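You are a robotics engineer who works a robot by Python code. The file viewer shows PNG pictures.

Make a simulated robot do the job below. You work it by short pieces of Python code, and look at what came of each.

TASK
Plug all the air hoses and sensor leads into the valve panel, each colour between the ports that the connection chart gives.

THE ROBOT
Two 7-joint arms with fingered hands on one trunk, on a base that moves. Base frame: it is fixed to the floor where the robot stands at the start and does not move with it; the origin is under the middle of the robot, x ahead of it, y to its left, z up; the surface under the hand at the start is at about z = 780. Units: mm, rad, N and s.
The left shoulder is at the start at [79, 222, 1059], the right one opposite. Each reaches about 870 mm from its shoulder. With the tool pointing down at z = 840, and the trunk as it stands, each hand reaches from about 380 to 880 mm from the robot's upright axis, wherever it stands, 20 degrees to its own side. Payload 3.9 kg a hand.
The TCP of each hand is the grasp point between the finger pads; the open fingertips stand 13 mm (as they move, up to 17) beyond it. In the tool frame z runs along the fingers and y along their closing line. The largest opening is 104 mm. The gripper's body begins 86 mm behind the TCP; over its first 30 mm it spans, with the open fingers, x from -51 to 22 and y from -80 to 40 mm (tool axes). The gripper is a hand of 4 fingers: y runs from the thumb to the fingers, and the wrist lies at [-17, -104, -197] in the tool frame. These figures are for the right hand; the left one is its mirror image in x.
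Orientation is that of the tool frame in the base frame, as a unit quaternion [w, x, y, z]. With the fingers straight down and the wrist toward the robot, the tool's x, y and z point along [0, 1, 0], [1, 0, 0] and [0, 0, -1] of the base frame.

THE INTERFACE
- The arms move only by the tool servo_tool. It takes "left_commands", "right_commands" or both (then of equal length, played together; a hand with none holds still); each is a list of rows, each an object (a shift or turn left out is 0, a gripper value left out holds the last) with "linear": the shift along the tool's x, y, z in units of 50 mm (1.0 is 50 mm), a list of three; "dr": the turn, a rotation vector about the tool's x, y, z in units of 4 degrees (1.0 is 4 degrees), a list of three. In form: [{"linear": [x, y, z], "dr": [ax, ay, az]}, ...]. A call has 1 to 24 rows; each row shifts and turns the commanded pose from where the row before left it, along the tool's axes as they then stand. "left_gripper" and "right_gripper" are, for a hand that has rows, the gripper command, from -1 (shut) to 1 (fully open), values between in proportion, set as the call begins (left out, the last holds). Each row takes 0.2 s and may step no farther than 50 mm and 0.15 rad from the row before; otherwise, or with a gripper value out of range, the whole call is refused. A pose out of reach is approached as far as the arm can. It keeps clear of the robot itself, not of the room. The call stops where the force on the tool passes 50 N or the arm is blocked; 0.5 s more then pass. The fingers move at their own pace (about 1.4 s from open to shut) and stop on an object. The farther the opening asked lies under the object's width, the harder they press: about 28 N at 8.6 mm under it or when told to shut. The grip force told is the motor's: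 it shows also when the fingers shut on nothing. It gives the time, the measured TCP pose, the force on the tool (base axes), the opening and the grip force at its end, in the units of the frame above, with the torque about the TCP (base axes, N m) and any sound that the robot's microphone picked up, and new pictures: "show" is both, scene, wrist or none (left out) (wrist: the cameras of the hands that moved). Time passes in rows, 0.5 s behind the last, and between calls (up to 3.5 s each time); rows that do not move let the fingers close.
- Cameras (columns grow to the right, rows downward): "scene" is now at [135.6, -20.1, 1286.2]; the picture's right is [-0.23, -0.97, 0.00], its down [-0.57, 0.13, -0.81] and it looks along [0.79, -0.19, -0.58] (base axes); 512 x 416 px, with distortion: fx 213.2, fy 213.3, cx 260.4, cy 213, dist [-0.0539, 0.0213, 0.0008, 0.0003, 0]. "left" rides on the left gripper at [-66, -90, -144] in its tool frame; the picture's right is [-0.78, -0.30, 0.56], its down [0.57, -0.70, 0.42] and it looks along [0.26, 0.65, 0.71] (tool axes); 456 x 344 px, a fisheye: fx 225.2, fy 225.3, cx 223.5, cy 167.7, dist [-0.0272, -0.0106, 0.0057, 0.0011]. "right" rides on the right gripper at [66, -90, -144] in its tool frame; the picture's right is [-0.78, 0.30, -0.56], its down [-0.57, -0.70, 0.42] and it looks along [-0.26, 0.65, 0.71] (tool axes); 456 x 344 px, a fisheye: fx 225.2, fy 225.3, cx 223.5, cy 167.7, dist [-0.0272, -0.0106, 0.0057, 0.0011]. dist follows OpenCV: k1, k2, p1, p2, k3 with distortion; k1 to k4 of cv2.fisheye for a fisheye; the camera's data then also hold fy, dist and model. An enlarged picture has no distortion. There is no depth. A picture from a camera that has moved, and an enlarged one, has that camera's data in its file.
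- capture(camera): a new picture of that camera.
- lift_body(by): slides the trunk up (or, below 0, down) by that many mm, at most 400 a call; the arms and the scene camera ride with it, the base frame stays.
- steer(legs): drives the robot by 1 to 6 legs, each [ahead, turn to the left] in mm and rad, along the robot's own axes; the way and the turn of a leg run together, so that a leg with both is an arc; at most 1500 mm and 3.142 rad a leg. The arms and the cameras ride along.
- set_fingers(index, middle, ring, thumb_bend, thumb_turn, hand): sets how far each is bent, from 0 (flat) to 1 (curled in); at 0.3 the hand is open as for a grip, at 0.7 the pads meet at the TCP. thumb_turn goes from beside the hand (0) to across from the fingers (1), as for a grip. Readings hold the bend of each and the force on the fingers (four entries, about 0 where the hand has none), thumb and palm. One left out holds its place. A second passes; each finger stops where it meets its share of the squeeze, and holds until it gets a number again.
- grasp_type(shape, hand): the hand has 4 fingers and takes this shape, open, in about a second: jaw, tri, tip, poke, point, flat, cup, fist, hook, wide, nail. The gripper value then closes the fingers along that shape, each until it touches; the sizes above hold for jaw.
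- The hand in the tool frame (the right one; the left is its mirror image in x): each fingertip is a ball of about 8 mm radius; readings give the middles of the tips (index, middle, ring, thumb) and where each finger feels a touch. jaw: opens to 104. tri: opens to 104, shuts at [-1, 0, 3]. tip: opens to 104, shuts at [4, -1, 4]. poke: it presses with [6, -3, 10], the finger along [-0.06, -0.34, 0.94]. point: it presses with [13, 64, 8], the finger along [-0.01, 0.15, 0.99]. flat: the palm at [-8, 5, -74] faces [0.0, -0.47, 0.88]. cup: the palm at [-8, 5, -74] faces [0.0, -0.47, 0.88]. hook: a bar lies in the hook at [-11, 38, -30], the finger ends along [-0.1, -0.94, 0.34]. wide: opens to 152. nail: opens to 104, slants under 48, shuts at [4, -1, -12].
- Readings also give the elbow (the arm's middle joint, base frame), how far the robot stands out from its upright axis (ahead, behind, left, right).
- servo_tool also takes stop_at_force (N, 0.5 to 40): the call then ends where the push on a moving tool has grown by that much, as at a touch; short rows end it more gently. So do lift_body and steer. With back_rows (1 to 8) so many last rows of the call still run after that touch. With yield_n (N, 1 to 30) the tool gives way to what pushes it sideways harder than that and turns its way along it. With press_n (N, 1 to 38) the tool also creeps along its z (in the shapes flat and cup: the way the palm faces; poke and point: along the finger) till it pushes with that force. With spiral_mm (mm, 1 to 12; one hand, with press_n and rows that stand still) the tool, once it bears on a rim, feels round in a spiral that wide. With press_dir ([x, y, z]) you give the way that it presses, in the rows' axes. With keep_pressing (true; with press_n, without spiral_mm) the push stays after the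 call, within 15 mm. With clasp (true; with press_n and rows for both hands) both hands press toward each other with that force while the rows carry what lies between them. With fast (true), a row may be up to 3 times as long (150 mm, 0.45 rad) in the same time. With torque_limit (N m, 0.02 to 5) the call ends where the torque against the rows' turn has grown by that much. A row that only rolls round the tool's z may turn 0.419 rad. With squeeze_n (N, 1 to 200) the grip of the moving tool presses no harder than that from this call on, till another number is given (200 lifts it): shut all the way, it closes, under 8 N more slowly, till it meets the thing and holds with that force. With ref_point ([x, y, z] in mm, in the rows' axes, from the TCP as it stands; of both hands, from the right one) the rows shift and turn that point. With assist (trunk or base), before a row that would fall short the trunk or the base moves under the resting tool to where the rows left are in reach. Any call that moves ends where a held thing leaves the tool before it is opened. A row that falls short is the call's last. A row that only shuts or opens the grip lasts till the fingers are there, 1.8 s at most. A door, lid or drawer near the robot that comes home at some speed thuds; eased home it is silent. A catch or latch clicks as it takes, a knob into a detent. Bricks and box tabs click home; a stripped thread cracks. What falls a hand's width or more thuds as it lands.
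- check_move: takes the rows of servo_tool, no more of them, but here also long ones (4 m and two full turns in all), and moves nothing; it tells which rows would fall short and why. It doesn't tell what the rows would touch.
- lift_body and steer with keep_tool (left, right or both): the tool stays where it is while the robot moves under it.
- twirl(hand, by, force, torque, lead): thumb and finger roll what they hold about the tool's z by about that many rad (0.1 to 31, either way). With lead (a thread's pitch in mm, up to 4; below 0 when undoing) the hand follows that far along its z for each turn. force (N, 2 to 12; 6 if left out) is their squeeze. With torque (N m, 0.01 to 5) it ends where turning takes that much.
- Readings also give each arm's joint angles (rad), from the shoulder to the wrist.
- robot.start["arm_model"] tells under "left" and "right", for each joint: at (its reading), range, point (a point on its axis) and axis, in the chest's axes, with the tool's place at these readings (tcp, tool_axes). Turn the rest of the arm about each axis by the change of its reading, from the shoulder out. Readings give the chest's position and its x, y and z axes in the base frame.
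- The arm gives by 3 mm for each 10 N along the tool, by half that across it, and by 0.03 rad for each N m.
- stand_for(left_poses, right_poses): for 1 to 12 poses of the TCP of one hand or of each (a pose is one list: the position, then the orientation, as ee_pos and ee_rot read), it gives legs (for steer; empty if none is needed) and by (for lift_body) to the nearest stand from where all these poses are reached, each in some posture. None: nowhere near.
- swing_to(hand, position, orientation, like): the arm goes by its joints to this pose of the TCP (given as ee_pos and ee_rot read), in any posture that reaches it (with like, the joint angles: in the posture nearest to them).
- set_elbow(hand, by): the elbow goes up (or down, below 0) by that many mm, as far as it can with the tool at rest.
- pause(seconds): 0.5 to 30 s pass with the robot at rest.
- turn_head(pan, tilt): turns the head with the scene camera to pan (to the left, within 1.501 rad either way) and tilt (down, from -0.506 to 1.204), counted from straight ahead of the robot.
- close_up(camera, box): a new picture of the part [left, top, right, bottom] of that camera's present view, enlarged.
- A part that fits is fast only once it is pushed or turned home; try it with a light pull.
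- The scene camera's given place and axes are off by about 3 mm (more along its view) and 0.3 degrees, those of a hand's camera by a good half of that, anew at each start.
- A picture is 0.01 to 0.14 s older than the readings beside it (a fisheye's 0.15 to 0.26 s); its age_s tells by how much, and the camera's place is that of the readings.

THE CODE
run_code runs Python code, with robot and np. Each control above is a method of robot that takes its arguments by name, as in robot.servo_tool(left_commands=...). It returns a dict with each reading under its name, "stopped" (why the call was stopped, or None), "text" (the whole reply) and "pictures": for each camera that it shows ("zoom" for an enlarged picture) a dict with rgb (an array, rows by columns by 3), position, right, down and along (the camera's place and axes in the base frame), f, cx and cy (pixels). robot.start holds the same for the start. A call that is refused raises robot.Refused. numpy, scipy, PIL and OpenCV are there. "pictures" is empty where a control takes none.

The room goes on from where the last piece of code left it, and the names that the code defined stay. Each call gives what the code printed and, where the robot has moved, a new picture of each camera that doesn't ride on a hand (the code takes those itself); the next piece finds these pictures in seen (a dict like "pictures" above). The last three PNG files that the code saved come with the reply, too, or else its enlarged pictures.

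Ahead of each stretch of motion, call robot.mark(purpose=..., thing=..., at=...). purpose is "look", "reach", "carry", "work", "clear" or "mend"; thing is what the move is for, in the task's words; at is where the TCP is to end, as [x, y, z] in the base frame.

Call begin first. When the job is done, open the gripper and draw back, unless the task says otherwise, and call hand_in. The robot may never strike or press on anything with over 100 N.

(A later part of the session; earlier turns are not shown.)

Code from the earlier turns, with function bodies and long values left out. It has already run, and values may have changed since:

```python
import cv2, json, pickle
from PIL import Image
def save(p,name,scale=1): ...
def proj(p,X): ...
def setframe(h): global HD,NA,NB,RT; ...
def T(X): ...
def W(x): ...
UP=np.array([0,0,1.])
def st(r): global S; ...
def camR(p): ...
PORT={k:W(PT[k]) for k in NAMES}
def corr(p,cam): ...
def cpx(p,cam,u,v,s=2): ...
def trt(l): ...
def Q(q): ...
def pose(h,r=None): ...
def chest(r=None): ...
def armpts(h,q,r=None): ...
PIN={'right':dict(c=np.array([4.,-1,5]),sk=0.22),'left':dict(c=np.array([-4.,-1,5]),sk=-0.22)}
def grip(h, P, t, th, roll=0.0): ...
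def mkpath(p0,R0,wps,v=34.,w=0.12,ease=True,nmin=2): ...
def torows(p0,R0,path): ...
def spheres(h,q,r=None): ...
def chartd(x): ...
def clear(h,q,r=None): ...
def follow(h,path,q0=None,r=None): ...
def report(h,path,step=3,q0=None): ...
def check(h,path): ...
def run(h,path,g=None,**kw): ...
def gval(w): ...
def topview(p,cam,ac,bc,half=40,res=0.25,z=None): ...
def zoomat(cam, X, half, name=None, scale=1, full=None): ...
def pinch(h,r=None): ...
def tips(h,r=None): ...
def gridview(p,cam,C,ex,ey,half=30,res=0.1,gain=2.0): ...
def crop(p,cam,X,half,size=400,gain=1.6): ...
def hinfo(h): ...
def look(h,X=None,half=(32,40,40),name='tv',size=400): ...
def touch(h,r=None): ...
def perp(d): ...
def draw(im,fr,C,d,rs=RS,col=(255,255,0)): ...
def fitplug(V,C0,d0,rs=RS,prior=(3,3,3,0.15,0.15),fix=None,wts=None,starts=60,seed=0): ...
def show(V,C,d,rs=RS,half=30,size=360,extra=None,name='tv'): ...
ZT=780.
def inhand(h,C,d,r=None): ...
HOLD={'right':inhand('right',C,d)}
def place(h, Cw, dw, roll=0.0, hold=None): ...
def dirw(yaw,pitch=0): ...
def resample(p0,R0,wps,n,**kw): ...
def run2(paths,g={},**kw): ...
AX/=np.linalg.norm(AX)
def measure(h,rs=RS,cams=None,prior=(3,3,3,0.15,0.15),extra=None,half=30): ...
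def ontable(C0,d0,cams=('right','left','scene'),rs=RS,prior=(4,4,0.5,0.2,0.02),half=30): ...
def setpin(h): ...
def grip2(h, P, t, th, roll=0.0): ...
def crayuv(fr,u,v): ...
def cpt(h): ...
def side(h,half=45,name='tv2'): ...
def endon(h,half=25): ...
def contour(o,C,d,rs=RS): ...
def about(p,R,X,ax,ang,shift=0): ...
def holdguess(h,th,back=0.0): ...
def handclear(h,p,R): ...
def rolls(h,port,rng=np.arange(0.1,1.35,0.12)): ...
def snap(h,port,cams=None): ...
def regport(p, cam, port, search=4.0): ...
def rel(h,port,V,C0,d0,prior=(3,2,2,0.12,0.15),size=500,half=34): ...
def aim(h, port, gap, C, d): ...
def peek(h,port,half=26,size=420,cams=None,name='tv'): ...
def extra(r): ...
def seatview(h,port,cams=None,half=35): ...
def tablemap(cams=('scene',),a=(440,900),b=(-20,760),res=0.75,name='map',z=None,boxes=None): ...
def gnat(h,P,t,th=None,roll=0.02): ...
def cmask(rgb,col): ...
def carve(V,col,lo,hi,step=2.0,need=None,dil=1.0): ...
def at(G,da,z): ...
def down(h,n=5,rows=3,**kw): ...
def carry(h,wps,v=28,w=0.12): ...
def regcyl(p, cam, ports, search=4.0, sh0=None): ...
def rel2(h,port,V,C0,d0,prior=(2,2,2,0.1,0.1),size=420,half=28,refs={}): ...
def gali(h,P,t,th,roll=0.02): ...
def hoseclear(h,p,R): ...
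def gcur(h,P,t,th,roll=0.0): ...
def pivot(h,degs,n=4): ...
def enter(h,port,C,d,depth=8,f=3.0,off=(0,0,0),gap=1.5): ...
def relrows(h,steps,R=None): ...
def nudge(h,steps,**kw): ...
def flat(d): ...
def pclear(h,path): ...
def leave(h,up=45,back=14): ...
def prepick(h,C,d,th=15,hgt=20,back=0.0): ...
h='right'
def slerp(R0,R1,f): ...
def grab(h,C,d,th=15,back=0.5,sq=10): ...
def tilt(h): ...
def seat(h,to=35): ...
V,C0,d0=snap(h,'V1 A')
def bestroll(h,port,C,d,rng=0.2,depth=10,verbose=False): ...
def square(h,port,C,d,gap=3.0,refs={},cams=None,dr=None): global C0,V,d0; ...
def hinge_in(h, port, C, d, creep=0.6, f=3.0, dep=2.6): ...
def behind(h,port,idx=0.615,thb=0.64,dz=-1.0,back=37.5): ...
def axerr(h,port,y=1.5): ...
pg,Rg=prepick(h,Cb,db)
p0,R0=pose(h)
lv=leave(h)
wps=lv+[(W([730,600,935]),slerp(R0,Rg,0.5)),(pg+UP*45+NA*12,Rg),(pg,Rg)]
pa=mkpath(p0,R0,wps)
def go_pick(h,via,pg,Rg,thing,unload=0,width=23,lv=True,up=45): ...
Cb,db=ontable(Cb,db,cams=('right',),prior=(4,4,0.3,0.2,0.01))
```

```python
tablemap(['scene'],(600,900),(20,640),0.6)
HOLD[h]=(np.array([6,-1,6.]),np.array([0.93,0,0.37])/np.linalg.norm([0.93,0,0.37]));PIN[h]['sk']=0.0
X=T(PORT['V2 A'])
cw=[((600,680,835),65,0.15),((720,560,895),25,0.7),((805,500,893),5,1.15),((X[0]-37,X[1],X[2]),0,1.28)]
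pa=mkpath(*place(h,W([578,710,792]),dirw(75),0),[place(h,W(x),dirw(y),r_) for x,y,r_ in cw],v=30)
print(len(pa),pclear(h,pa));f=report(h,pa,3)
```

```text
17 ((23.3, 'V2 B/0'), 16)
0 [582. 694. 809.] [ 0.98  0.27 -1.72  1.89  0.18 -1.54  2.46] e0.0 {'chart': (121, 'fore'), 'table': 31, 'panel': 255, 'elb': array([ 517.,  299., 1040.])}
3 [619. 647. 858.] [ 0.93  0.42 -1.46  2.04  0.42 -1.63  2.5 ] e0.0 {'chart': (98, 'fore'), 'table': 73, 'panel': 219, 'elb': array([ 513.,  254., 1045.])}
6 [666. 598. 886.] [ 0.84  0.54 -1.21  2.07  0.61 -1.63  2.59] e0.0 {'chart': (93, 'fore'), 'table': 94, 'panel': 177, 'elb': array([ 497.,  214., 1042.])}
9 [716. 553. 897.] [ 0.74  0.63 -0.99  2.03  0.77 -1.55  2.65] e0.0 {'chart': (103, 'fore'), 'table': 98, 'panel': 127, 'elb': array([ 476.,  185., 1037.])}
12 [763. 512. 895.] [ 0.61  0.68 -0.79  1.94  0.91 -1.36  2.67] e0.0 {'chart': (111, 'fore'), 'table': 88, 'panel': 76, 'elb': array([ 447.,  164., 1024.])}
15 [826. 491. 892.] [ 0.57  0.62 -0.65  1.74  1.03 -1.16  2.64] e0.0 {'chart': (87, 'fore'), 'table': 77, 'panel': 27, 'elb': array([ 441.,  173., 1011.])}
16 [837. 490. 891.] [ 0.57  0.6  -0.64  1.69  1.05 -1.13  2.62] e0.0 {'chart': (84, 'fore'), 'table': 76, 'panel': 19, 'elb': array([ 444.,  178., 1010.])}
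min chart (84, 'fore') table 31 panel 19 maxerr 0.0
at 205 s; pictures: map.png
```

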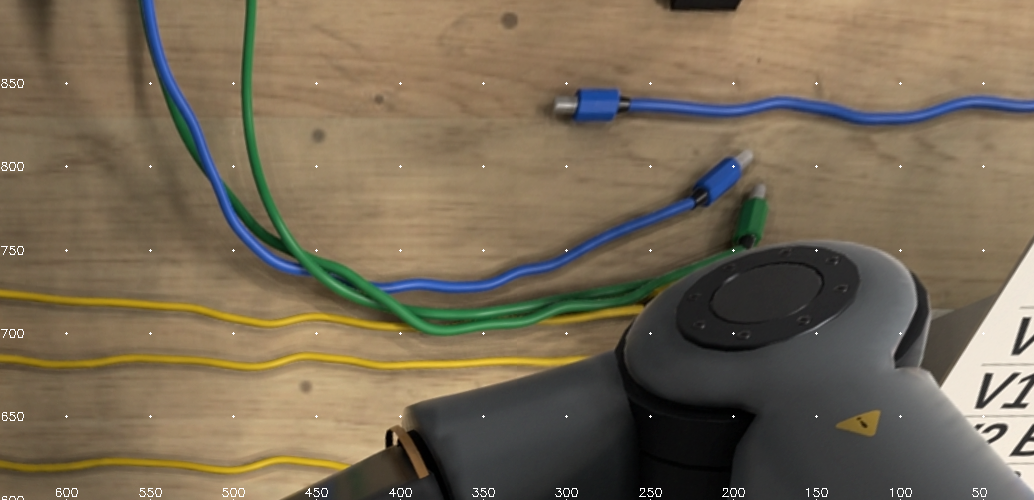

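```python
def seat(h,to=35):
    a=to-tilt(h);pivot(h,list(np.linspace(0,a,5)))
    st(robot.set_fingers(hand=h,thumb_turn=0.935));hinfo(h)
    sg=1 if h=='right' else -1
    HOLD[h]=(np.array([6.5*sg,-1.3,5.5]),np.array([0.935*sg,0,0.355]));PIN[h]['sk']=0.0
def bring(h,cw,port,v=30,refs={},cams=None,lift=22):
    global V,C0,d0
    p,R=pose(h);robot.mark(purpose='carry',thing='plug to '+port,at=(PORT[port]-AX*42).tolist())
    w=[place(h,W(x),dirw(y),r_) for x,y,r_ in cw]
    pa=mkpath(p,R,[(p+UP*lift+0.04*(w[0][0]-p),slerp(R,w[0][1],0.15))]+w,v=v)
    run(h,pa,squeeze_n=40);hinfo(h)
    V,C0,d0=snap(h,port,cams)
    return rel2(h,port,V,C0,d0,prior=(3,3,3,0.15,0.15),half=34,refs=refs)
def plan_square(h,port,C,d,gap=2.8,rng=0.2):
    HOLD[h]=inhand(h,C,d);dr,c=bestroll(h,port,C,d,rng=rng,depth=6);p,R=about(*aim(h,port,gap,C,d),PORT[port],AX,dr)
    print('roll',round(dr,2),c,'cam',T(p+R@[68*(1 if h=='right' else -1),-95,-150]));return p,R
grab(h,Cb,db,sq=11)
ft=np.array(S[h+'_fingertips']);gapw=np.linalg.norm(ft[0]-ft[3]);print('tips apart',gapw)
if 23.5<gapw<29 and min(S[h+'_finger forces'][0],S[h+'_finger forces'][4])>4:
    seat(h);C,d=bring(h,cw,'V2 A');nxt=plan_square(h,'V2 A',C,d)
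```

```text
t 206.0 right at [578.5 705.4 795.7] err [ 1.1  0.5 -0.5] rot 0.009 F [ 0.1 -0.7 -0.6] w 23.1 gf 0.1
t 206.8 w 23.8 gf 0.2 ff [7.2, 0.1, 0.0, 0.1, 0.1, 0.1] F [ 0.4 -2.1  6.5] tips [7.6, 18.3, 3.9] [1.1, -19.9, 2.7] touch [[4.4, 19.1, 13.0], None, None, None]
 [599.4 706.8 790.1] [560.9 711.5 791.5] [array([599.5, 705.8, 780.5]), None, None, None] [607.  700.2 790.1]
t 208.6 w 11.2 gf 11.1 ff [10.0, 0.1, 0.0, 0.0, 13.3, 0.0] F [-0.4  2.1  4.8] tips [8.0, 10.7, 3.9] [-0.5, -15.2, 1.8] touch [[6.7, 5.1, 4.8], None, None, [-0.5, -11.1, 5.2]]
 [590.6 710.9 790.1] [563.3 709.9 791.4] [array([584.9, 711.5, 789.2]), None, None, array([567.3, 709.6, 787.9])] [563.8 713.3 788.1]
tips apart 27.339897585762824
t 210.1 right at [578.2 705.5 791.2] err [0.2 0.2 0.5] rot 0.005 F [-0.  -0.1  1.5] w 11.2 gf 4.8
t 210.1 w 11.2 gf 4.8 ff [7.2, 0.1, 0.1, 0.1, 9.0, 0.0] F [-0.  -0.1  1.5] tips [7.1, 7.9, 2.7] [-0.6, -12.2, 2.2] touch [[7.3, 6.8, 2.7], None, None, [0.1, -7.6, 3.9]]
[587.8 710.7 791.6] [566.3 709.3 791. ] [array([586.8, 711.1, 791.9]), None, None, array([571. , 709.7, 789.3])] [562.1 692.5 789.9] tilt 34.8447791988241
t 211.1 w 8.5 gf 2.8 ff [3.2, 0.0, 0.1, 0.1, 2.8, 0.0] F [ 0.8 -0.1 -0.4] tips [8.7, 8.8, 4.3] [7.9, -13.6, 2.8] touch [[6.4, 7.6, 4.4], None, None, [7.3, -7.7, 3.1]]
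t 215.2 right at [838.9 490.4 889.1] err [ 2.2 -0.2 -1.2] rot 0.005 F [ 0.2  0.8 -0.3] w 8.8 gf 3.1
t 215.2 w 8.8 gf 3.1 ff [3.2, 0.0, 0.0, 0.1, 3.2, 0.1] F [ 0.2  0.8 -0.3] tips [8.7, 8.8, 4.3] [8.6, -13.3, 2.7] touch [[8.1, 6.9, 4.3], None, None, [7.6, -7.9, 3.1]]
right cyl [ 1.  -0.4 -0.1] 0.78 ring [1.  2.2 2.5] 0.57 False
left cyl [-1.2 -0.7  1.6] 0.73 ring [ 3.9  2.3 -4.4] 0.33 False
axis [ 0.999 -0.027 -0.048] hold [3.4 0.2 5.6] [0.937 0.052 0.344] [0.7 0.8] tip-port [-12.7  -0.2  -4.1]
roll -0.0 (14.2, 'V2 B/4') cam [ 855.4  359.2 1029.7]
at 215 s; pictures: scene, tv.png
```

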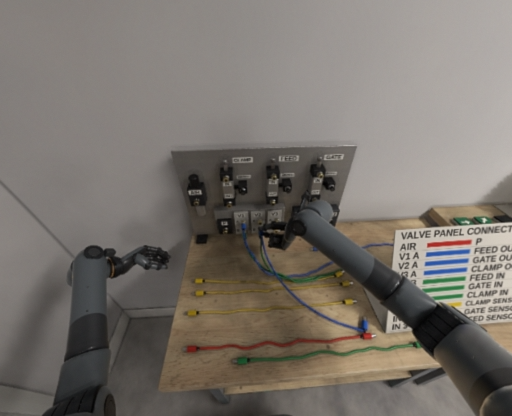

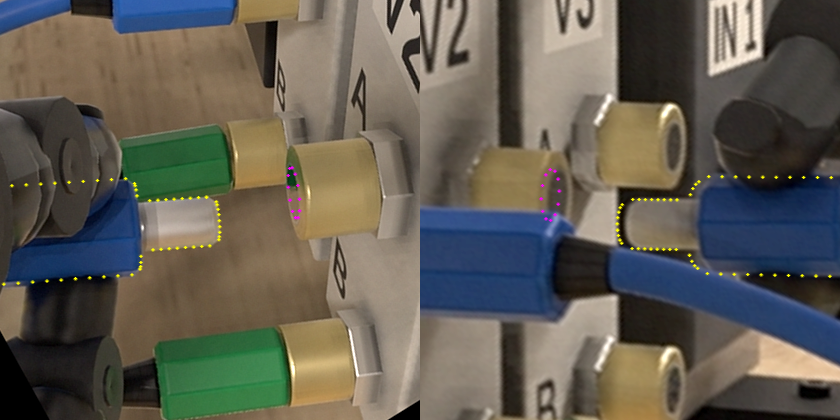

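```python
def do_square(h,port,nxt,refs={},cams=None):
    global V,C0,d0
    run(h,mkpath(*pose(h),[nxt],v=8,w=0.08),stop_at_force=4)
    V,C0,d0=snap(h,port,cams);hinfo(h)
    return rel2(h,port,V,C0,d0,refs=refs)
st(robot.set_fingers(hand=h,index=0.70,thumb_bend=0.70));hinfo(h)
nxt=(nxt[0]-AX*1.0,nxt[1])
C,d=do_square(h,'V2 A',nxt,refs={'left':['V3 A','V3 B']})
```

```text
t 220.0 w 8.8 gf 5.8 ff [6.0, 0.0, 0.1, 0.0, 5.6, 0.0] F [0.3 0.4 0.1] tips [6.7, 8.1, 5.3] [5.8, -15.9, 5.2] touch [[7.1, 4.8, 5.5], None, None, [5.4, -10.8, 7.3]]
t 220.9 right at [846.2 489.  892.4] err [-1.6 -1.   0.6] rot 0.006 F [ 1.4  0.4 -0.5] w 8.8 gf 5.5
t 220.9 w 8.8 gf 5.5 ff [6.0, 0.0, 0.1, 0.0, 5.4, 0.0] F [ 1.4  0.4 -0.5] tips [6.8, 7.9, 4.6] [5.8, -16.4, 5.4] touch [[7.1, 3.9, 5.2], None, None, [6.7, -9.7, 6.1]]
right cyl [2.3 0.5 1. ] 0.75 ring [2.1 1.4 1.8] 0.36 False
left cyl [-1.5 -0.8  1.6] 0.76 ring [ 3.2  2.  -4.4] 0.30 False
axis [0.977 0.158 0.146] hold [ 2.9 -1.2  9.5] [ 0.883 -0.139  0.448] [0.7 0.7] tip-port [-5.1  7.1  4.5]
at 221 s; pictures: scene, tv.png
```

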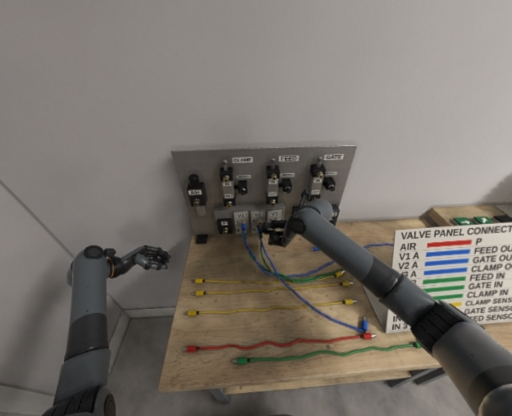

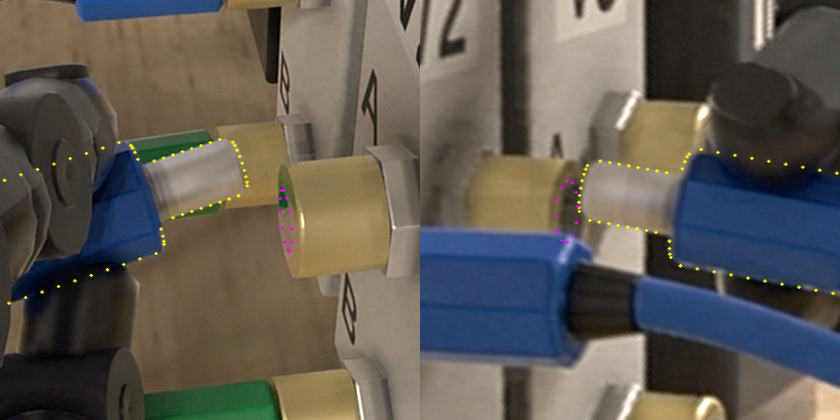

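```python
HOLD[h]=inhand(h,C,d)
V,C0,d0=snap(h,'V2 A');C,d=rel2(h,'V2 A',V,C0,d0,refs={'left':['V3 A','V3 B']});nxt=plan_square(h,'V2 A',C,d)
```

```text
right cyl [2.1 0.5 0.9] 0.75 ring [2.  2.8 3.2] 0.41 False
left cyl [ 0.1 -0.2  1.2] 0.90 ring [ 0.9  1.1 -4.4] 0.29 False
axis [0.996 0.093 0.011] hold [-2.  -1.4 13.9] [0.903 0.01  0.43 ] [0.5 0.5] tip-port [-7.7 11.1 -0.5]
roll -0.0 (17.8, 'V3 A/0') cam [ 845.2  350.2 1031.4]
at 222 s; pictures: tv.png
```

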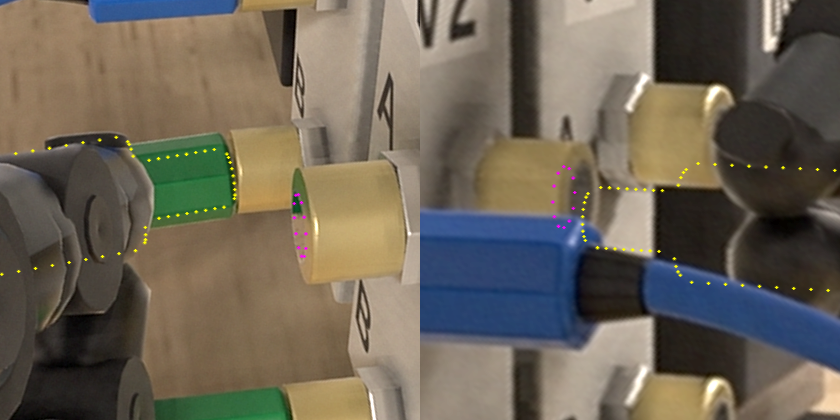

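```python
r=st(robot.pause(seconds=0.5));print(extra(r));hinfo(h)
tablemap(['scene'],(480,920),(120,700),0.6)
z=zoomat('left',W([800,480,800]),110);z2=robot.capture(camera='right')['pictures']['right']
a_=cv2.resize(z['rgb'],(520,520));b_=cv2.resize(z2['rgb'],(690,520));Image.fromarray(np.hstack([a_,b_])).save('tv.png')
```

```text
['left_mean force: [-0.14, -0.32, 0.04]', 'right_mean force: [-0.24, 0.12, -0.1]']
t 222.8 w 0.5 gf 0.2 ff [0.1, 0.0, 0.0, 0.1, 0.0, 0.1] F [-0.5  0.5  0.6] tips [6.8, 7.9, 4.6] [8.0, -7.5, 3.9] touch None
at 223 s; pictures: scene, map.png, tv.png
```

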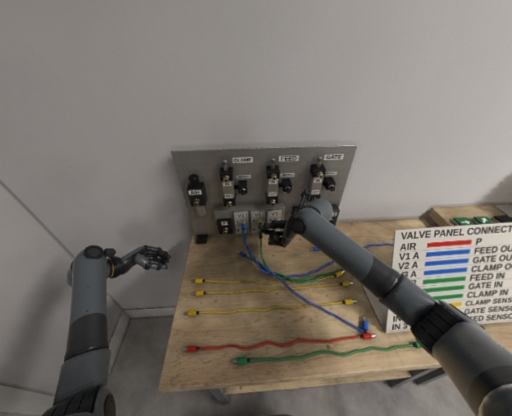

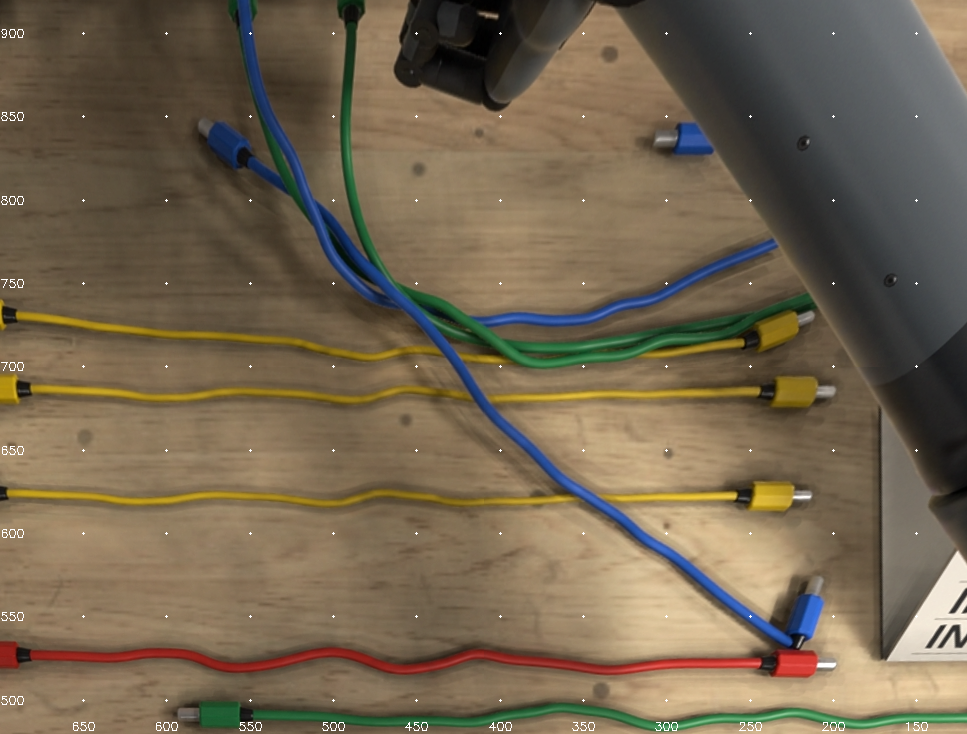

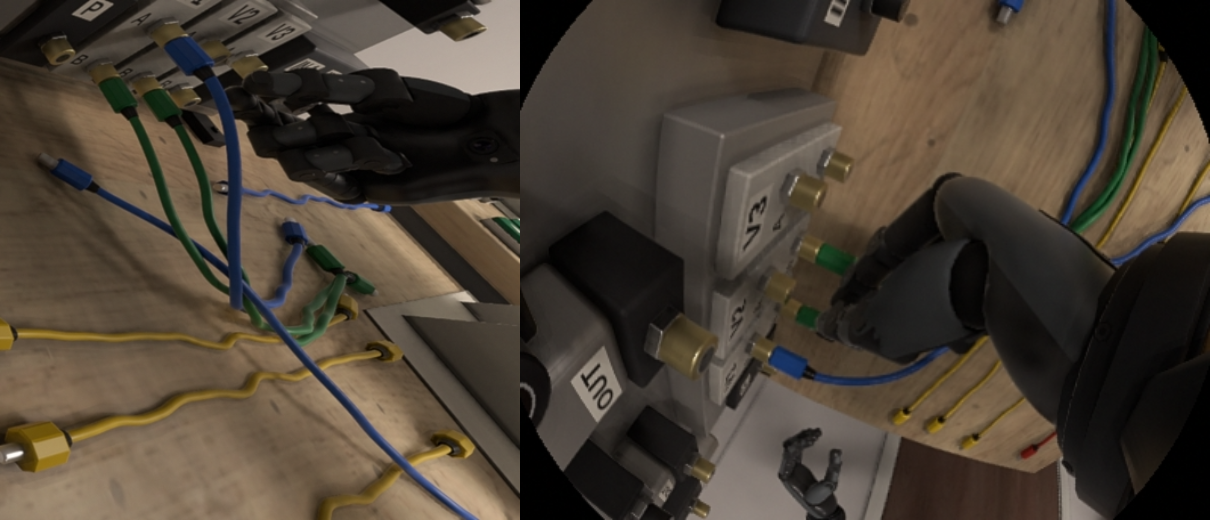

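```python
zl=zoomat('left',W([700,440,795]),130);zs=zoomat('scene',W([700,440,795]),150)
ql=corr(zl,'left');qs=corr(zs,'scene');im=cv2.resize(zl['rgb'],None,fx=2,fy=2,interpolation=cv2.INTER_CUBIC)
for a_,b_ in [(826,552),(780,492),(745,457),(715,432),(680,408),(650,380),(620,347),(590,300)]:
    P=W([a_,b_,785]);o=qs['position']
    for z in (783,793,803,813):
        X=o+(P-o)*(z-o[2])/(785-o[2]);u,v=proj(ql,X)[0]*2+0.5;cv2.circle(im,(int(u),int(v)),2,(255,255,255) if z==783 else (255,0,0),-1)
    cv2.putText(im,str(a_),(int(u)+3,int(v)-4),0,0.4,(255,255,255),1)
Image.fromarray(im).save('tv.png');save(zs,'tv2',2)
```

```text
at 223 s; pictures: tv.png, tv2.png
```

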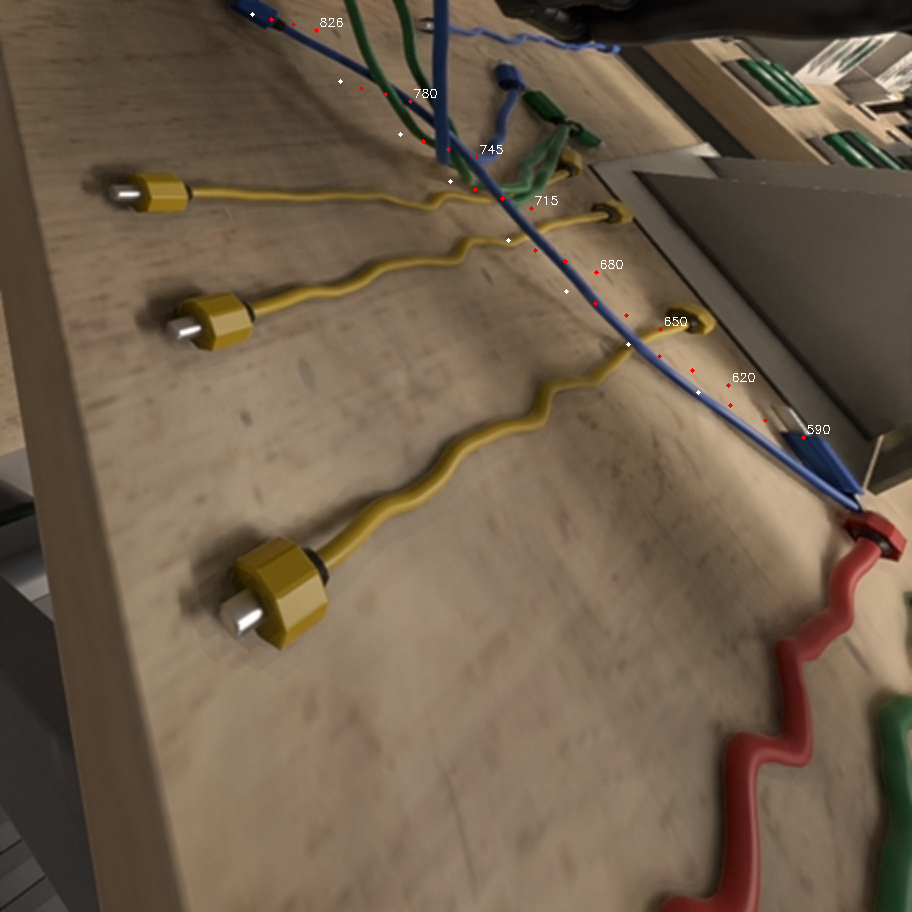

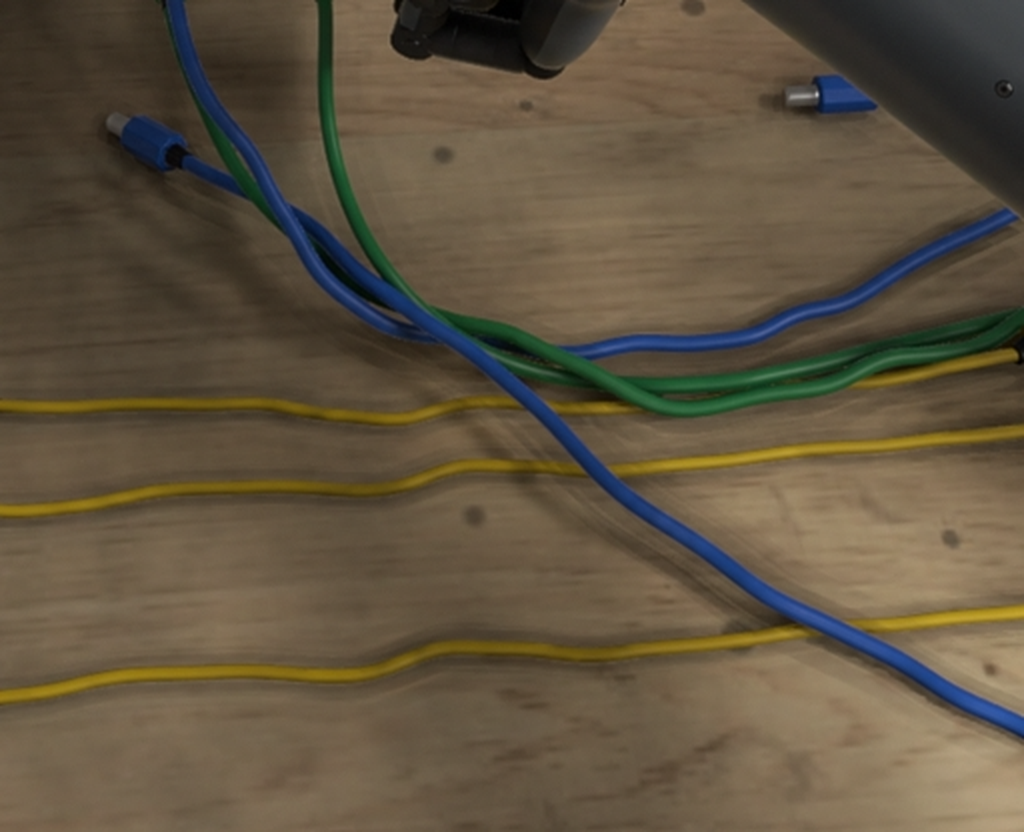

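```python
pts=carve({'scene':zs,'left':zl},'blue',(660,380,790),(712,460,815),step=1.0,dil=0.4)
for a_ in range(665,710,10):
    m=pts[np.abs(pts[:,0]-a_)<1.1];print(a_,m.mean(0),m.std(0),len(m))
Hp=pts[np.abs(pts[:,0]-685)<2].mean(0);print(Hp)
pg,Rg=gnat(h,W(Hp)+UP*18,dirw(37),np.radians(10))
p0,R0=pose(h)
via=[(p0+W([-45,-12,12]),R0),(W([740,445,890]),slerp(R0,Rg,0.55)),(pg+UP*25+NA*5,Rg)]
pa=mkpath(p0,R0,via+[(pg,Rg)]);print(len(pa),pclear(h,pa));f=report(h,pa,3);print(check(h,pa))
```

```text
665 [665.  409.2 800.5] [0.8 3.3 1.8] 107
675 [675.  417.2 801.3] [0.8 2.3 1.1] 62
685 [684.9 424.  801.8] [0.8 2.3 1. ] 46
695 [695.  430.7 802.3] [0.8 2.9 1.4] 74
705 [705.1 440.2 804.6] [0.8 3.3 1.7] 112
[684.9 424.  801.8]
17 ((33.0, 'V2 B/0'), 0)
0 [829. 485. 897.] [ 0.54  0.62 -0.61  1.74  1.05 -1.13  2.57] e0.0 {'chart': (84, 'fore'), 'table': 82, 'panel': 28, 'elb': array([ 435.,  171., 1006.])}
3 [779. 467. 903.] [ 0.44  0.73 -0.61  1.96  1.   -1.21  2.64] e0.0 {'chart': (98, 'fore'), 'table': 89, 'panel': 75, 'elb': array([ 405.,  141., 1007.])}
6 [757. 454. 897.] [ 0.57  0.78 -0.75  2.02  0.87 -1.44  2.66] e0.0 {'chart': (111, 'fore'), 'table': 93, 'panel': 89, 'elb': array([ 430.,  136., 1032.])}
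9 [734. 442. 888.] [ 0.7   0.78 -0.94  2.06  0.74 -1.68  2.65] e0.0 {'chart': (118, 'fore'), 'table': 96, 'panel': 111, 'elb': array([ 457.,  144., 1051.])}
12 [704. 427. 871.] [ 0.81  0.74 -1.18  2.06  0.6  -1.92  2.62] e0.0 {'chart': (110, 'fore'), 'table': 92, 'panel': 148, 'elb': array([ 479.,  162., 1061.])}
15 [683. 422. 833.] [ 0.81  0.7  -1.32  2.03  0.5  -1.95  2.64] e0.0 {'chart': (106, 'fore'), 'table': 60, 'panel': 169, 'elb': array([ 479.,  171., 1052.])}
16 [681. 422. 822.] [ 0.8   0.7  -1.34  2.01  0.48 -1.93  2.65] e0.0 {'chart': (107, 'fore'), 'table': 48, 'panel': 171, 'elb': array([ 477.,  172., 1048.])}
min chart (84, 'fore') table 48 panel 28 maxerr 0.0
every row is in reach
at 223 s; pictures: scene
```

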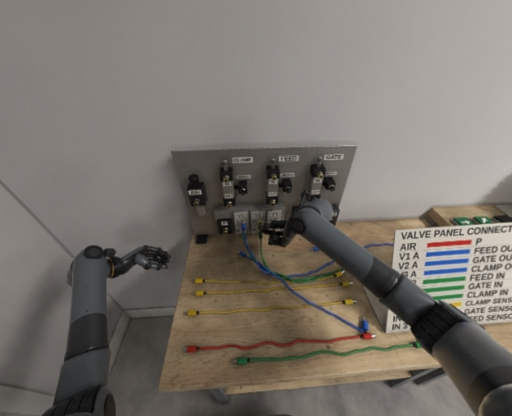

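```python
robot.mark(purpose='mend',thing='dropped blue hose: pinch it to draw its plug out from under V1',at=(pg-UP*18).tolist())
pg2=pg-UP*19
run(h,mkpath(*pose(h),via+[(pg,Rg),(pg2,Rg)]),g=gval(20),squeeze_n=12);hinfo(h);print(tips(h)[[0,3]])
side(h,35)
```

```text
t 226.7 right at [680.9 421.7 801.9] err [-0.   0.1 -1. ] rot 0.003 F [0.1 0.5 0.6] w 19.1 gf 0.1
t 226.7 w 19.1 gf 0.1 ff [0.0, 0.0, 0.0, 0.0, 0.1, 0.1] F [0.1 0.5 0.6] tips [7.7, 17.2, 4.0] [0.4, -18.9, 3.6] touch None
[[694.8 408.6 798.8]
 [675.  439.7 798.9]]
at 227 s; pictures: scene, tv2.png
```

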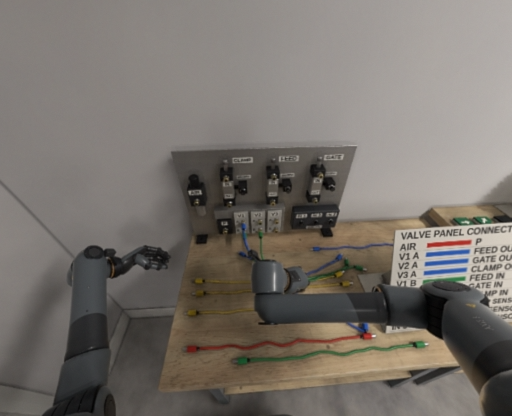

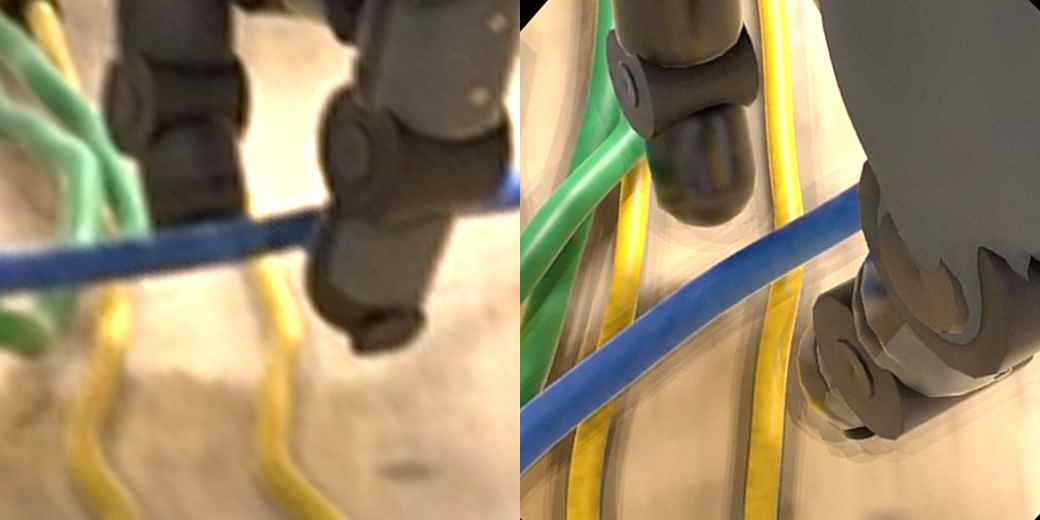

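```python
nudge(h,[(0,0,2),(0,0,0),(0,0,0),(0,0,0)],right_gripper=-1,squeeze_n=12)
def hold_at(h,x,yaw,th=10): return gnat(h,W(x),dirw(yaw),np.radians(th))
pa=mkpath(*pose(h),[hold_at(h,(655,402,822),37),hold_at(h,(610,368,862),37)],v=22)
run(h,pa,stop_at_force=6);hinfo(h)
a_=cv2.resize(zoomat('left',W([720,450,815]),130)['rgb'],(520,520));b_=cv2.resize(zoomat('scene',W([720,450,815]),150)['rgb'],(640,520));Image.fromarray(np.hstack([a_,b_])).save('tv.png')
```

```text
moved [ 0.2 -0.9  2.6] cpt [712.7 439.1 797.4] ['left_mean force: [0.15, 0.19, 0.06]', 'right_mean force: [-0.02, 0.21, -0.1]']
t 228.0 w 0.0 gf 11.8 ff [0.0, 0.0, 0.0, 0.1, 0.0, 0.0] F [ 0.5 -0.5  0.7] tips [7.8, 6.0, 5.0] [1.0, -9.0, 4.2] touch None
t 232.8 right at [604.8 365.7 864.4] err [-1.3  0.1  0.3] rot 0.002 F [-0.3  0.8 -0.6] w 0.0 gf 12.3
t 232.8 w 0.0 gf 12.3 ff [0.1, 0.1, 0.0, 0.1, 0.0, 0.0] F [-0.3  0.8 -0.6] tips [7.8, 6.0, 5.0] [1.0, -9.0, 4.2] touch None
at 233 s; pictures: scene, tv.png
```

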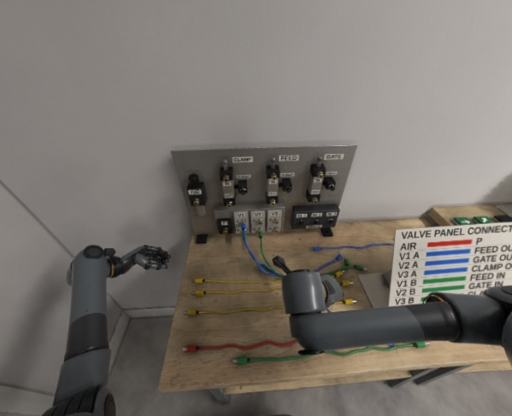

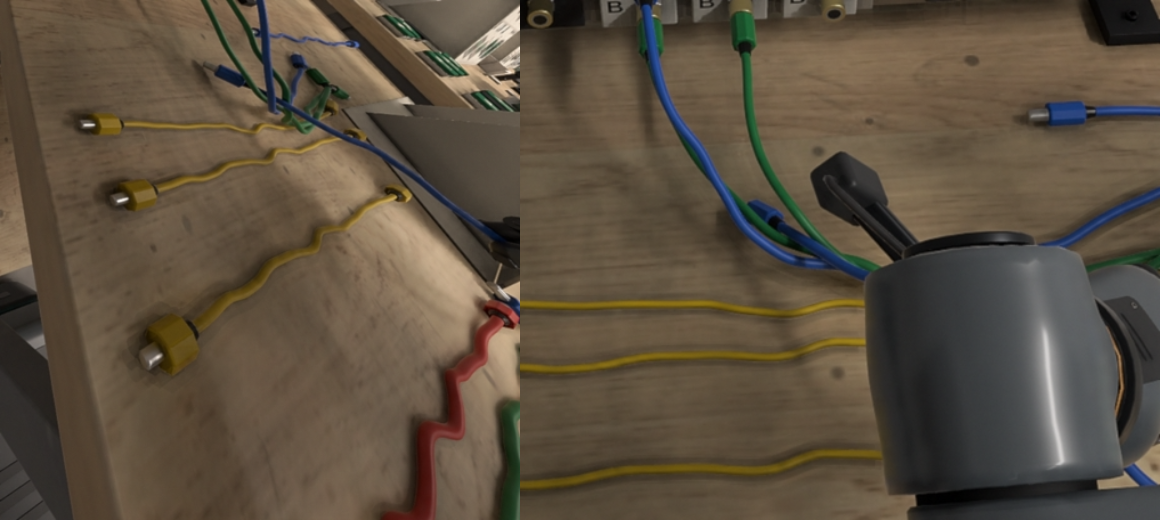

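```python
wp=[hold_at(h,(562,332,915),40),hold_at(h,(556,385,925),62),hold_at(h,(570,480,880),86),hold_at(h,(573,490,840),90),hold_at(h,(573,478,797),90)]
pa=mkpath(*pose(h),wp,v=26);print(len(pa));f=report(h,pa,3);print(check(h,pa),T(S['right_elbow']))
```

```text
16
0 [594. 354. 877.] [ 0.71  1.06 -1.34  2.49  0.5  -2.01  2.74] e1.2 {'chart': (132, 'hand'), 'table': 102, 'panel': 258, 'elb': array([ 426.,   91., 1093.])}
3 [558. 330. 918.] [ 0.46  1.19 -1.11  2.51  0.4  -2.01  2.57] e105.6 {'chart': (69, 'hand'), 'table': 112, 'panel': 259, 'elb': array([ 369.,   61., 1093.])}
6 [554. 378. 927.] [ 0.13  0.8  -0.96  2.51 -0.11 -2.01  1.88] e66.1 {'chart': (137, 'hand'), 'table': 118, 'panel': 271, 'elb': array([314., 123., 983.])}
9 [563. 449. 905.] [ 0.09  0.56 -1.02  2.5  -0.28 -1.89  1.52] e0.0 {'chart': (208, 'fore'), 'table': 131, 'panel': 275, 'elb': array([303., 182., 941.])}
12 [572. 485. 848.] [ 0.11  0.59 -1.09  2.35 -0.25 -1.64  1.49] e0.0 {'chart': (208, 'fore'), 'table': 74, 'panel': 264, 'elb': array([305., 174., 945.])}
15 [573. 473. 799.] [ 0.05  0.65 -1.11  2.25 -0.29 -1.48  1.55] e0.0 {'chart': (221, 'fore'), 'table': 25, 'panel': 264, 'elb': array([288., 159., 952.])}
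min chart (69, 'hand') table 25 panel 256 maxerr 105.6
right hand would fall short: row 2, 3, 4 (row 2: joint 4, 6 at its end (1 is at the shoulder); short by 24.0 mm and 0.0 rad; another posture of the arm reaches the last pose; with assist the robot looks for a place from which the rows are in reach) [ 437.4  101.8 1081.3]
at 233 s; pictures: scene
```

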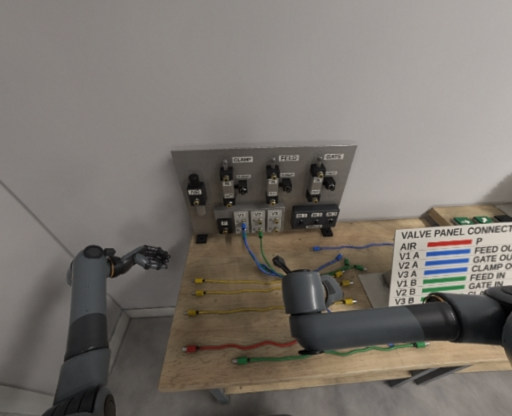

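```python
print(T(robot.capture(camera='left')['pictures']['left']['position']),T(robot.capture(camera='scene')['pictures']['scene']['position']))
def whatif(h,path,dz=0,da=0,db=0,step=3,q0=None):
    global S
    S0=S;S=dict(S0);k=[k for k in S if 'chest' in k][0]
    try:
        sh=W([da,db,dz]);v=np.array(S[k],float).copy()
        if v.ndim==2: v[0]+=sh
        else: v[:3]+=sh
        S[k]=v.tolist();return report(h,path,step,q0)
    finally: S=S0
print([(k,S[k]) for k in S if 'chest' in k])
wp=[hold_at(h,(585,350,895),42,15),hold_at(h,(575,385,915),62,15),hold_at(h,(572,480,880),86),hold_at(h,(573,490,840),90),hold_at(h,(573,478,797),90)]
pa=mkpath(*pose(h),wp,v=26)
for dz in (0,80,140): print(dz);f=whatif(h,[pose(h)]+pa,dz)
```

```text
[724.7 906.3 963.1] [ 331.5  530.2 1417. ]
[('chest position', [504.9, 271.6, 1197.3]), ('chest axes', [[0.7328, -0.6804, -0.0002], [0.6804, 0.7328, -0.0001], [0.0002, -0.0001, 1.0]])]
0
0 [605. 366. 864.] [ 0.72  0.99 -1.35  2.42  0.49 -2.01  2.73] e0.3 {'chart': (143, 'hand'), 'table': 91, 'panel': 247, 'elb': array([ 435.,  103., 1081.])}
3 [578. 350. 904.] [ 0.41  1.13 -1.12  2.51  0.24 -1.95  2.49] e82.6 {'chart': (91, 'hand'), 'table': 107, 'panel': 255, 'elb': array([ 363.,   68., 1073.])}
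6 [572. 392. 916.] [ 0.06  0.76 -0.9   2.51 -0.15 -1.89  1.78] e56.2 {'chart': (145, 'hand'), 'table': 116, 'panel': 263, 'elb': array([293., 131., 973.])}
9 [571. 468. 889.] [ 0.18  0.61 -1.08  2.45 -0.2  -1.81  1.58] e0.0 {'chart': (193, 'fore'), 'table': 115, 'panel': 266, 'elb': array([327., 168., 953.])}
12 [573. 483. 825.] [ 0.15  0.66 -1.15  2.31 -0.23 -1.58  1.59] e0.0 {'chart': (204, 'fore'), 'table': 51, 'panel': 264, 'elb': array([316., 157., 957.])}
14 [573. 473. 799.] [ 0.12  0.7  -1.16  2.26 -0.25 -1.49  1.62] e0.0 {'chart': (212, 'fore'), 'table': 25, 'panel': 264, 'elb': array([306., 148., 962.])}
min chart (91, 'hand') table 25 panel 247 maxerr 88.2
80
0 [605. 366. 864.] [ 0.66  0.92 -1.49  2.22  0.34 -1.85  2.77] e0.0 {'chart': (143, 'hand'), 'table': 91, 'panel': 247, 'elb': array([ 428.,  114., 1136.])}
3 [578. 350. 904.] [ 0.63  1.16 -1.53  2.46  0.18 -1.74  2.72] e0.0 {'chart': (128, 'hand'), 'table': 128, 'panel': 272, 'elb': array([ 395.,   71., 1177.])}
6 [572. 392. 916.] [ 0.7   1.16 -1.62  2.51  0.06 -1.6   2.48] e0.0 {'chart': (162, 'hand'), 'table': 140, 'panel': 269, 'elb': array([ 405.,   72., 1186.])}
9 [571. 468. 889.] [ 0.79  0.92 -1.71  2.36  0.06 -1.57  2.26] e0.0 {'chart': (181, 'fore'), 'table': 115, 'panel': 266, 'elb': array([ 450.,  120., 1154.])}
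12 [573. 483. 825.] [ 0.77  0.83 -1.79  2.16 -0.04 -1.4   2.25] e0.0 {'chart': (170, 'fore'), 'table': 51, 'panel': 264, 'elb': array([ 451.,  137., 1133.])}
14 [573. 473. 799.] [ 0.74  0.83 -1.82  2.09 -0.09 -1.34  2.28] e0.0 {'chart': (172, 'fore'), 'table': 25, 'panel': 264, 'elb': array([ 445.,  135., 1128.])}
min chart (126, 'hand') table 25 panel 247 maxerr 0.7
140
0 [605. 366. 864.] [ 0.63  0.85 -1.56  2.05  0.27 -1.74  2.8 ] e0.0 {'chart': (143, 'hand'), 'table': 91, 'panel': 247, 'elb': array([ 425.,  128., 1176.])}
3 [578. 350. 904.] [ 0.61  1.07 -1.62  2.29  0.1  -1.64  2.77] e0.0 {'chart': (128, 'hand'), 'table': 128, 'panel': 272, 'elb': array([ 398.,   83., 1215.])}
6 [572. 392. 916.] [ 0.68  1.08 -1.72  2.33 -0.03 -1.51  2.54] e0.0 {'chart': (162, 'hand'), 'table': 140, 'panel': 269, 'elb': array([ 409.,   84., 1226.])}
9 [571. 468. 889.] [ 0.77  0.85 -1.8   2.19 -0.02 -1.46  2.33] e0.0 {'chart': (203, 'fore'), 'table': 115, 'panel': 266, 'elb': array([ 450.,  132., 1197.])}
12 [573. 483. 825.] [ 0.74  0.75 -1.86  1.96 -0.1  -1.3   2.33] e0.0 {'chart': (190, 'fore'), 'table': 51, 'panel': 264, 'elb': array([ 451.,  155., 1174.])}
14 [573. 473. 799.] [ 0.72  0.74 -1.88  1.88 -0.14 -1.24  2.36] e0.0 {'chart': (191, 'fore'), 'table': 25, 'panel': 264, 'elb': array([ 446.,  156., 1167.])}
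min chart (126, 'hand') table 25 panel 247 maxerr 0.0
at 233 s; pictures: none, as the robot has not moved
```

```python
robot.mark(purpose='mend',thing='lift the blue hose clear of the green ones',at=(pose(h)[0]+UP*100).tolist())
st(robot.lift_body(by=100));hinfo(h);print(T(pose(h)[0]),T(pose('left')[0]))
a_=cv2.resize(zoomat('left',W([700,440,860]),150)['rgb'],(520,520));z=robot.capture(camera='right')['pictures']['right'];b_=cv2.resize(z['rgb'],(690,520));Image.fromarray(np.hstack([a_,b_])).save('tv.png')
wp=[hold_at(h,(580,390,945),55,15),hold_at(h,(572,480,895),86),hold_at(h,(573,490,845),90),hold_at(h,(573,478,797),90)]
pa=mkpath(*pose(h),wp,v=26);f=report(h,pa,3);print(check(h,pa))
```

```text
t 234.7 w 0.0 gf 12.3 ff [0.0, 0.0, 0.1, 0.1, 0.0, 0.0] F [0.2 0.8 0.6] tips [7.8, 6.0, 5.0] [1.0, -9.0, 4.2] touch None
[606.7 366.5 963.1] [796.7 830.6 913.2]
0 [599. 369. 961.] [ 0.71  1.02 -1.39  2.44  0.42 -1.95  2.71] e0.0 {'chart': (152, 'hand'), 'table': 186, 'panel': 252, 'elb': array([ 429.,   97., 1184.])}
3 [575. 396. 941.] [ 0.7   1.1  -1.59  2.5   0.12 -1.71  2.55] e0.0 {'chart': (172, 'hand'), 'table': 166, 'panel': 268, 'elb': array([ 415.,   82., 1194.])}
6 [572. 462. 912.] [ 0.8   0.93 -1.71  2.37  0.06 -1.59  2.3 ] e0.0 {'chart': (193, 'fore'), 'table': 138, 'panel': 266, 'elb': array([ 449.,  117., 1176.])}
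9 [573. 485. 850.] [ 0.79  0.83 -1.8   2.17 -0.03 -1.42  2.26] e0.0 {'chart': (177, 'fore'), 'table': 76, 'panel': 264, 'elb': array([ 455.,  138., 1156.])}
12 [573. 473. 799.] [ 0.74  0.8  -1.84  2.02 -0.1  -1.31  2.31] e0.0 {'chart': (178, 'fore'), 'table': 25, 'panel': 264, 'elb': array([ 446.,  142., 1141.])}
min chart (152, 'hand') table 25 panel 252 maxerr 0.0
every row is in reach
at 235 s; pictures: scene, tv.png
```

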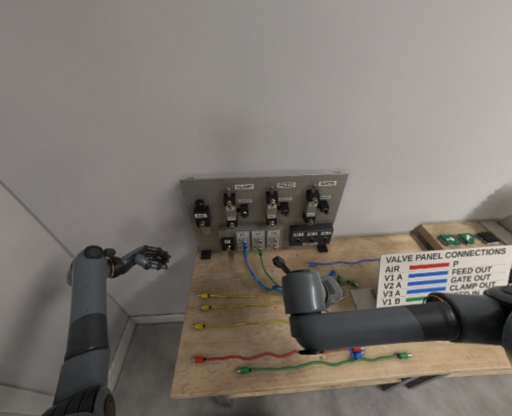

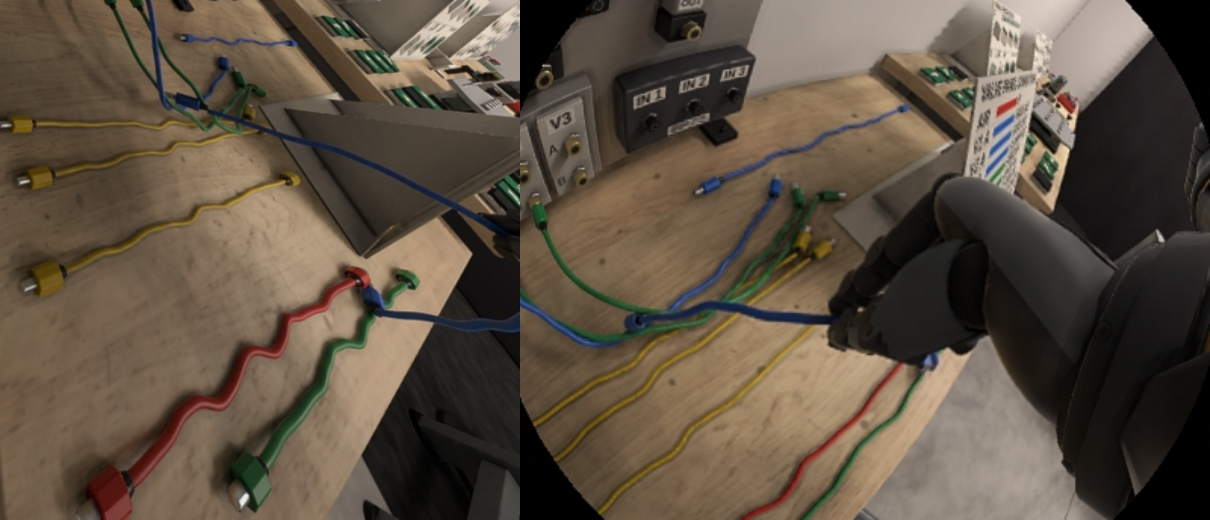

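```python
wp=[hold_at(h,(585,395,972),58,15),hold_at(h,(574,485,968),90,12),hold_at(h,(574,492,915),91),hold_at(h,(574,472,850),90),hold_at(h,(574,455,798),90)]
pa=mkpath(*pose(h),wp,v=24);print(check(h,pa))
robot.mark(purpose='mend',thing='lay the blue hose in its free row',at=wp[-1][0].tolist())
run(h,pa);hinfo(h)
tablemap(['scene'],(440,760),(160,760),0.6)
```

```text
every row is in reach
t 239.0 right at [573.9 451.2 802.4] err [0.3 0.8 2.3] rot 0.008 F [ 0.3 -0.3  0.1] w 0.0 gf 12.3
t 239.0 w 0.0 gf 12.3 ff [0.1, 0.0, 0.1, 0.0, 0.1, 0.0] F [ 0.3 -0.3  0.1] tips [7.8, 6.0, 5.0] [1.0, -9.0, 4.2] touch None
at 239 s; pictures: scene, map.png
```

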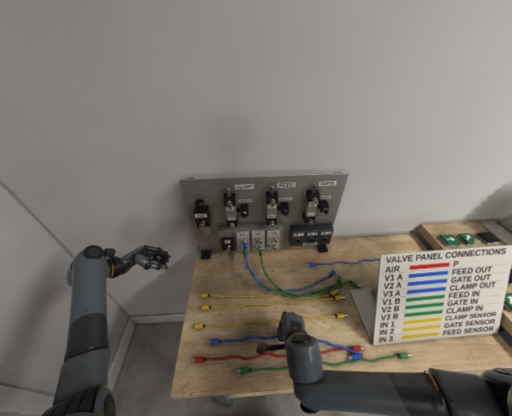

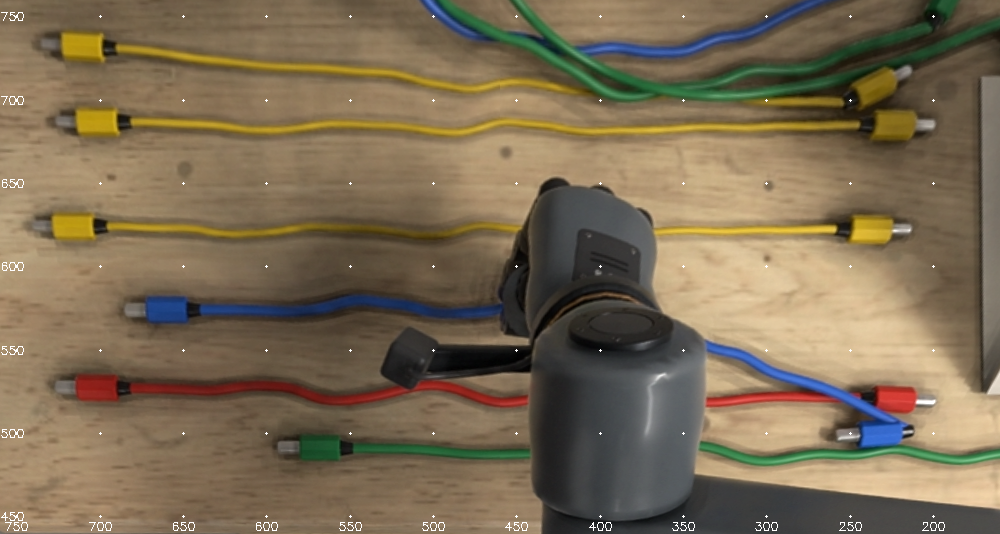

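```python
Cb,db=ontable(W([574,661,ZT+7.5]),dirw(90),cams=('scene',))
pg,Rg=prepick(h,Cb,db);p0,R0=pose(h)
robot.mark(purpose='reach',thing='blue hose, left plug',at=pg.tolist())
run(h,[(p0,R0)]+mkpath(p0,R0,[(p0+W([0,15,24]),R0),(pg+W([0,-30,18]),Rg),(pg,Rg)]),g=gval(23),squeeze_n=11);hinfo(h)
Cb,db=ontable(Cb,db,cams=('right',),prior=(4,4,0.3,0.2,0.01))
```

```text
plug [573.4 659.1 787.5] yaw 90.1 pitch -0.0 [0.8] ['scene']
t 242.0 right at [574.  655.7 809.1] err [ 1.1  1.3 -0.1] rot 0.008 F [-0.3  0.   0.5] w 25.7 gf 0.1
t 242.0 w 25.7 gf 0.1 ff [0.1, 0.0, 0.0, 0.0, 0.1, 0.1] F [-0.3  0.   0.5] tips [8.5, 18.5, 3.1] [0.1, -18.7, 3.2] touch None
plug [571.6 664.6 787.4] yaw 92.2 pitch 0.0 [0.8] ['right']
at 242 s; pictures: scene, tv.png
```

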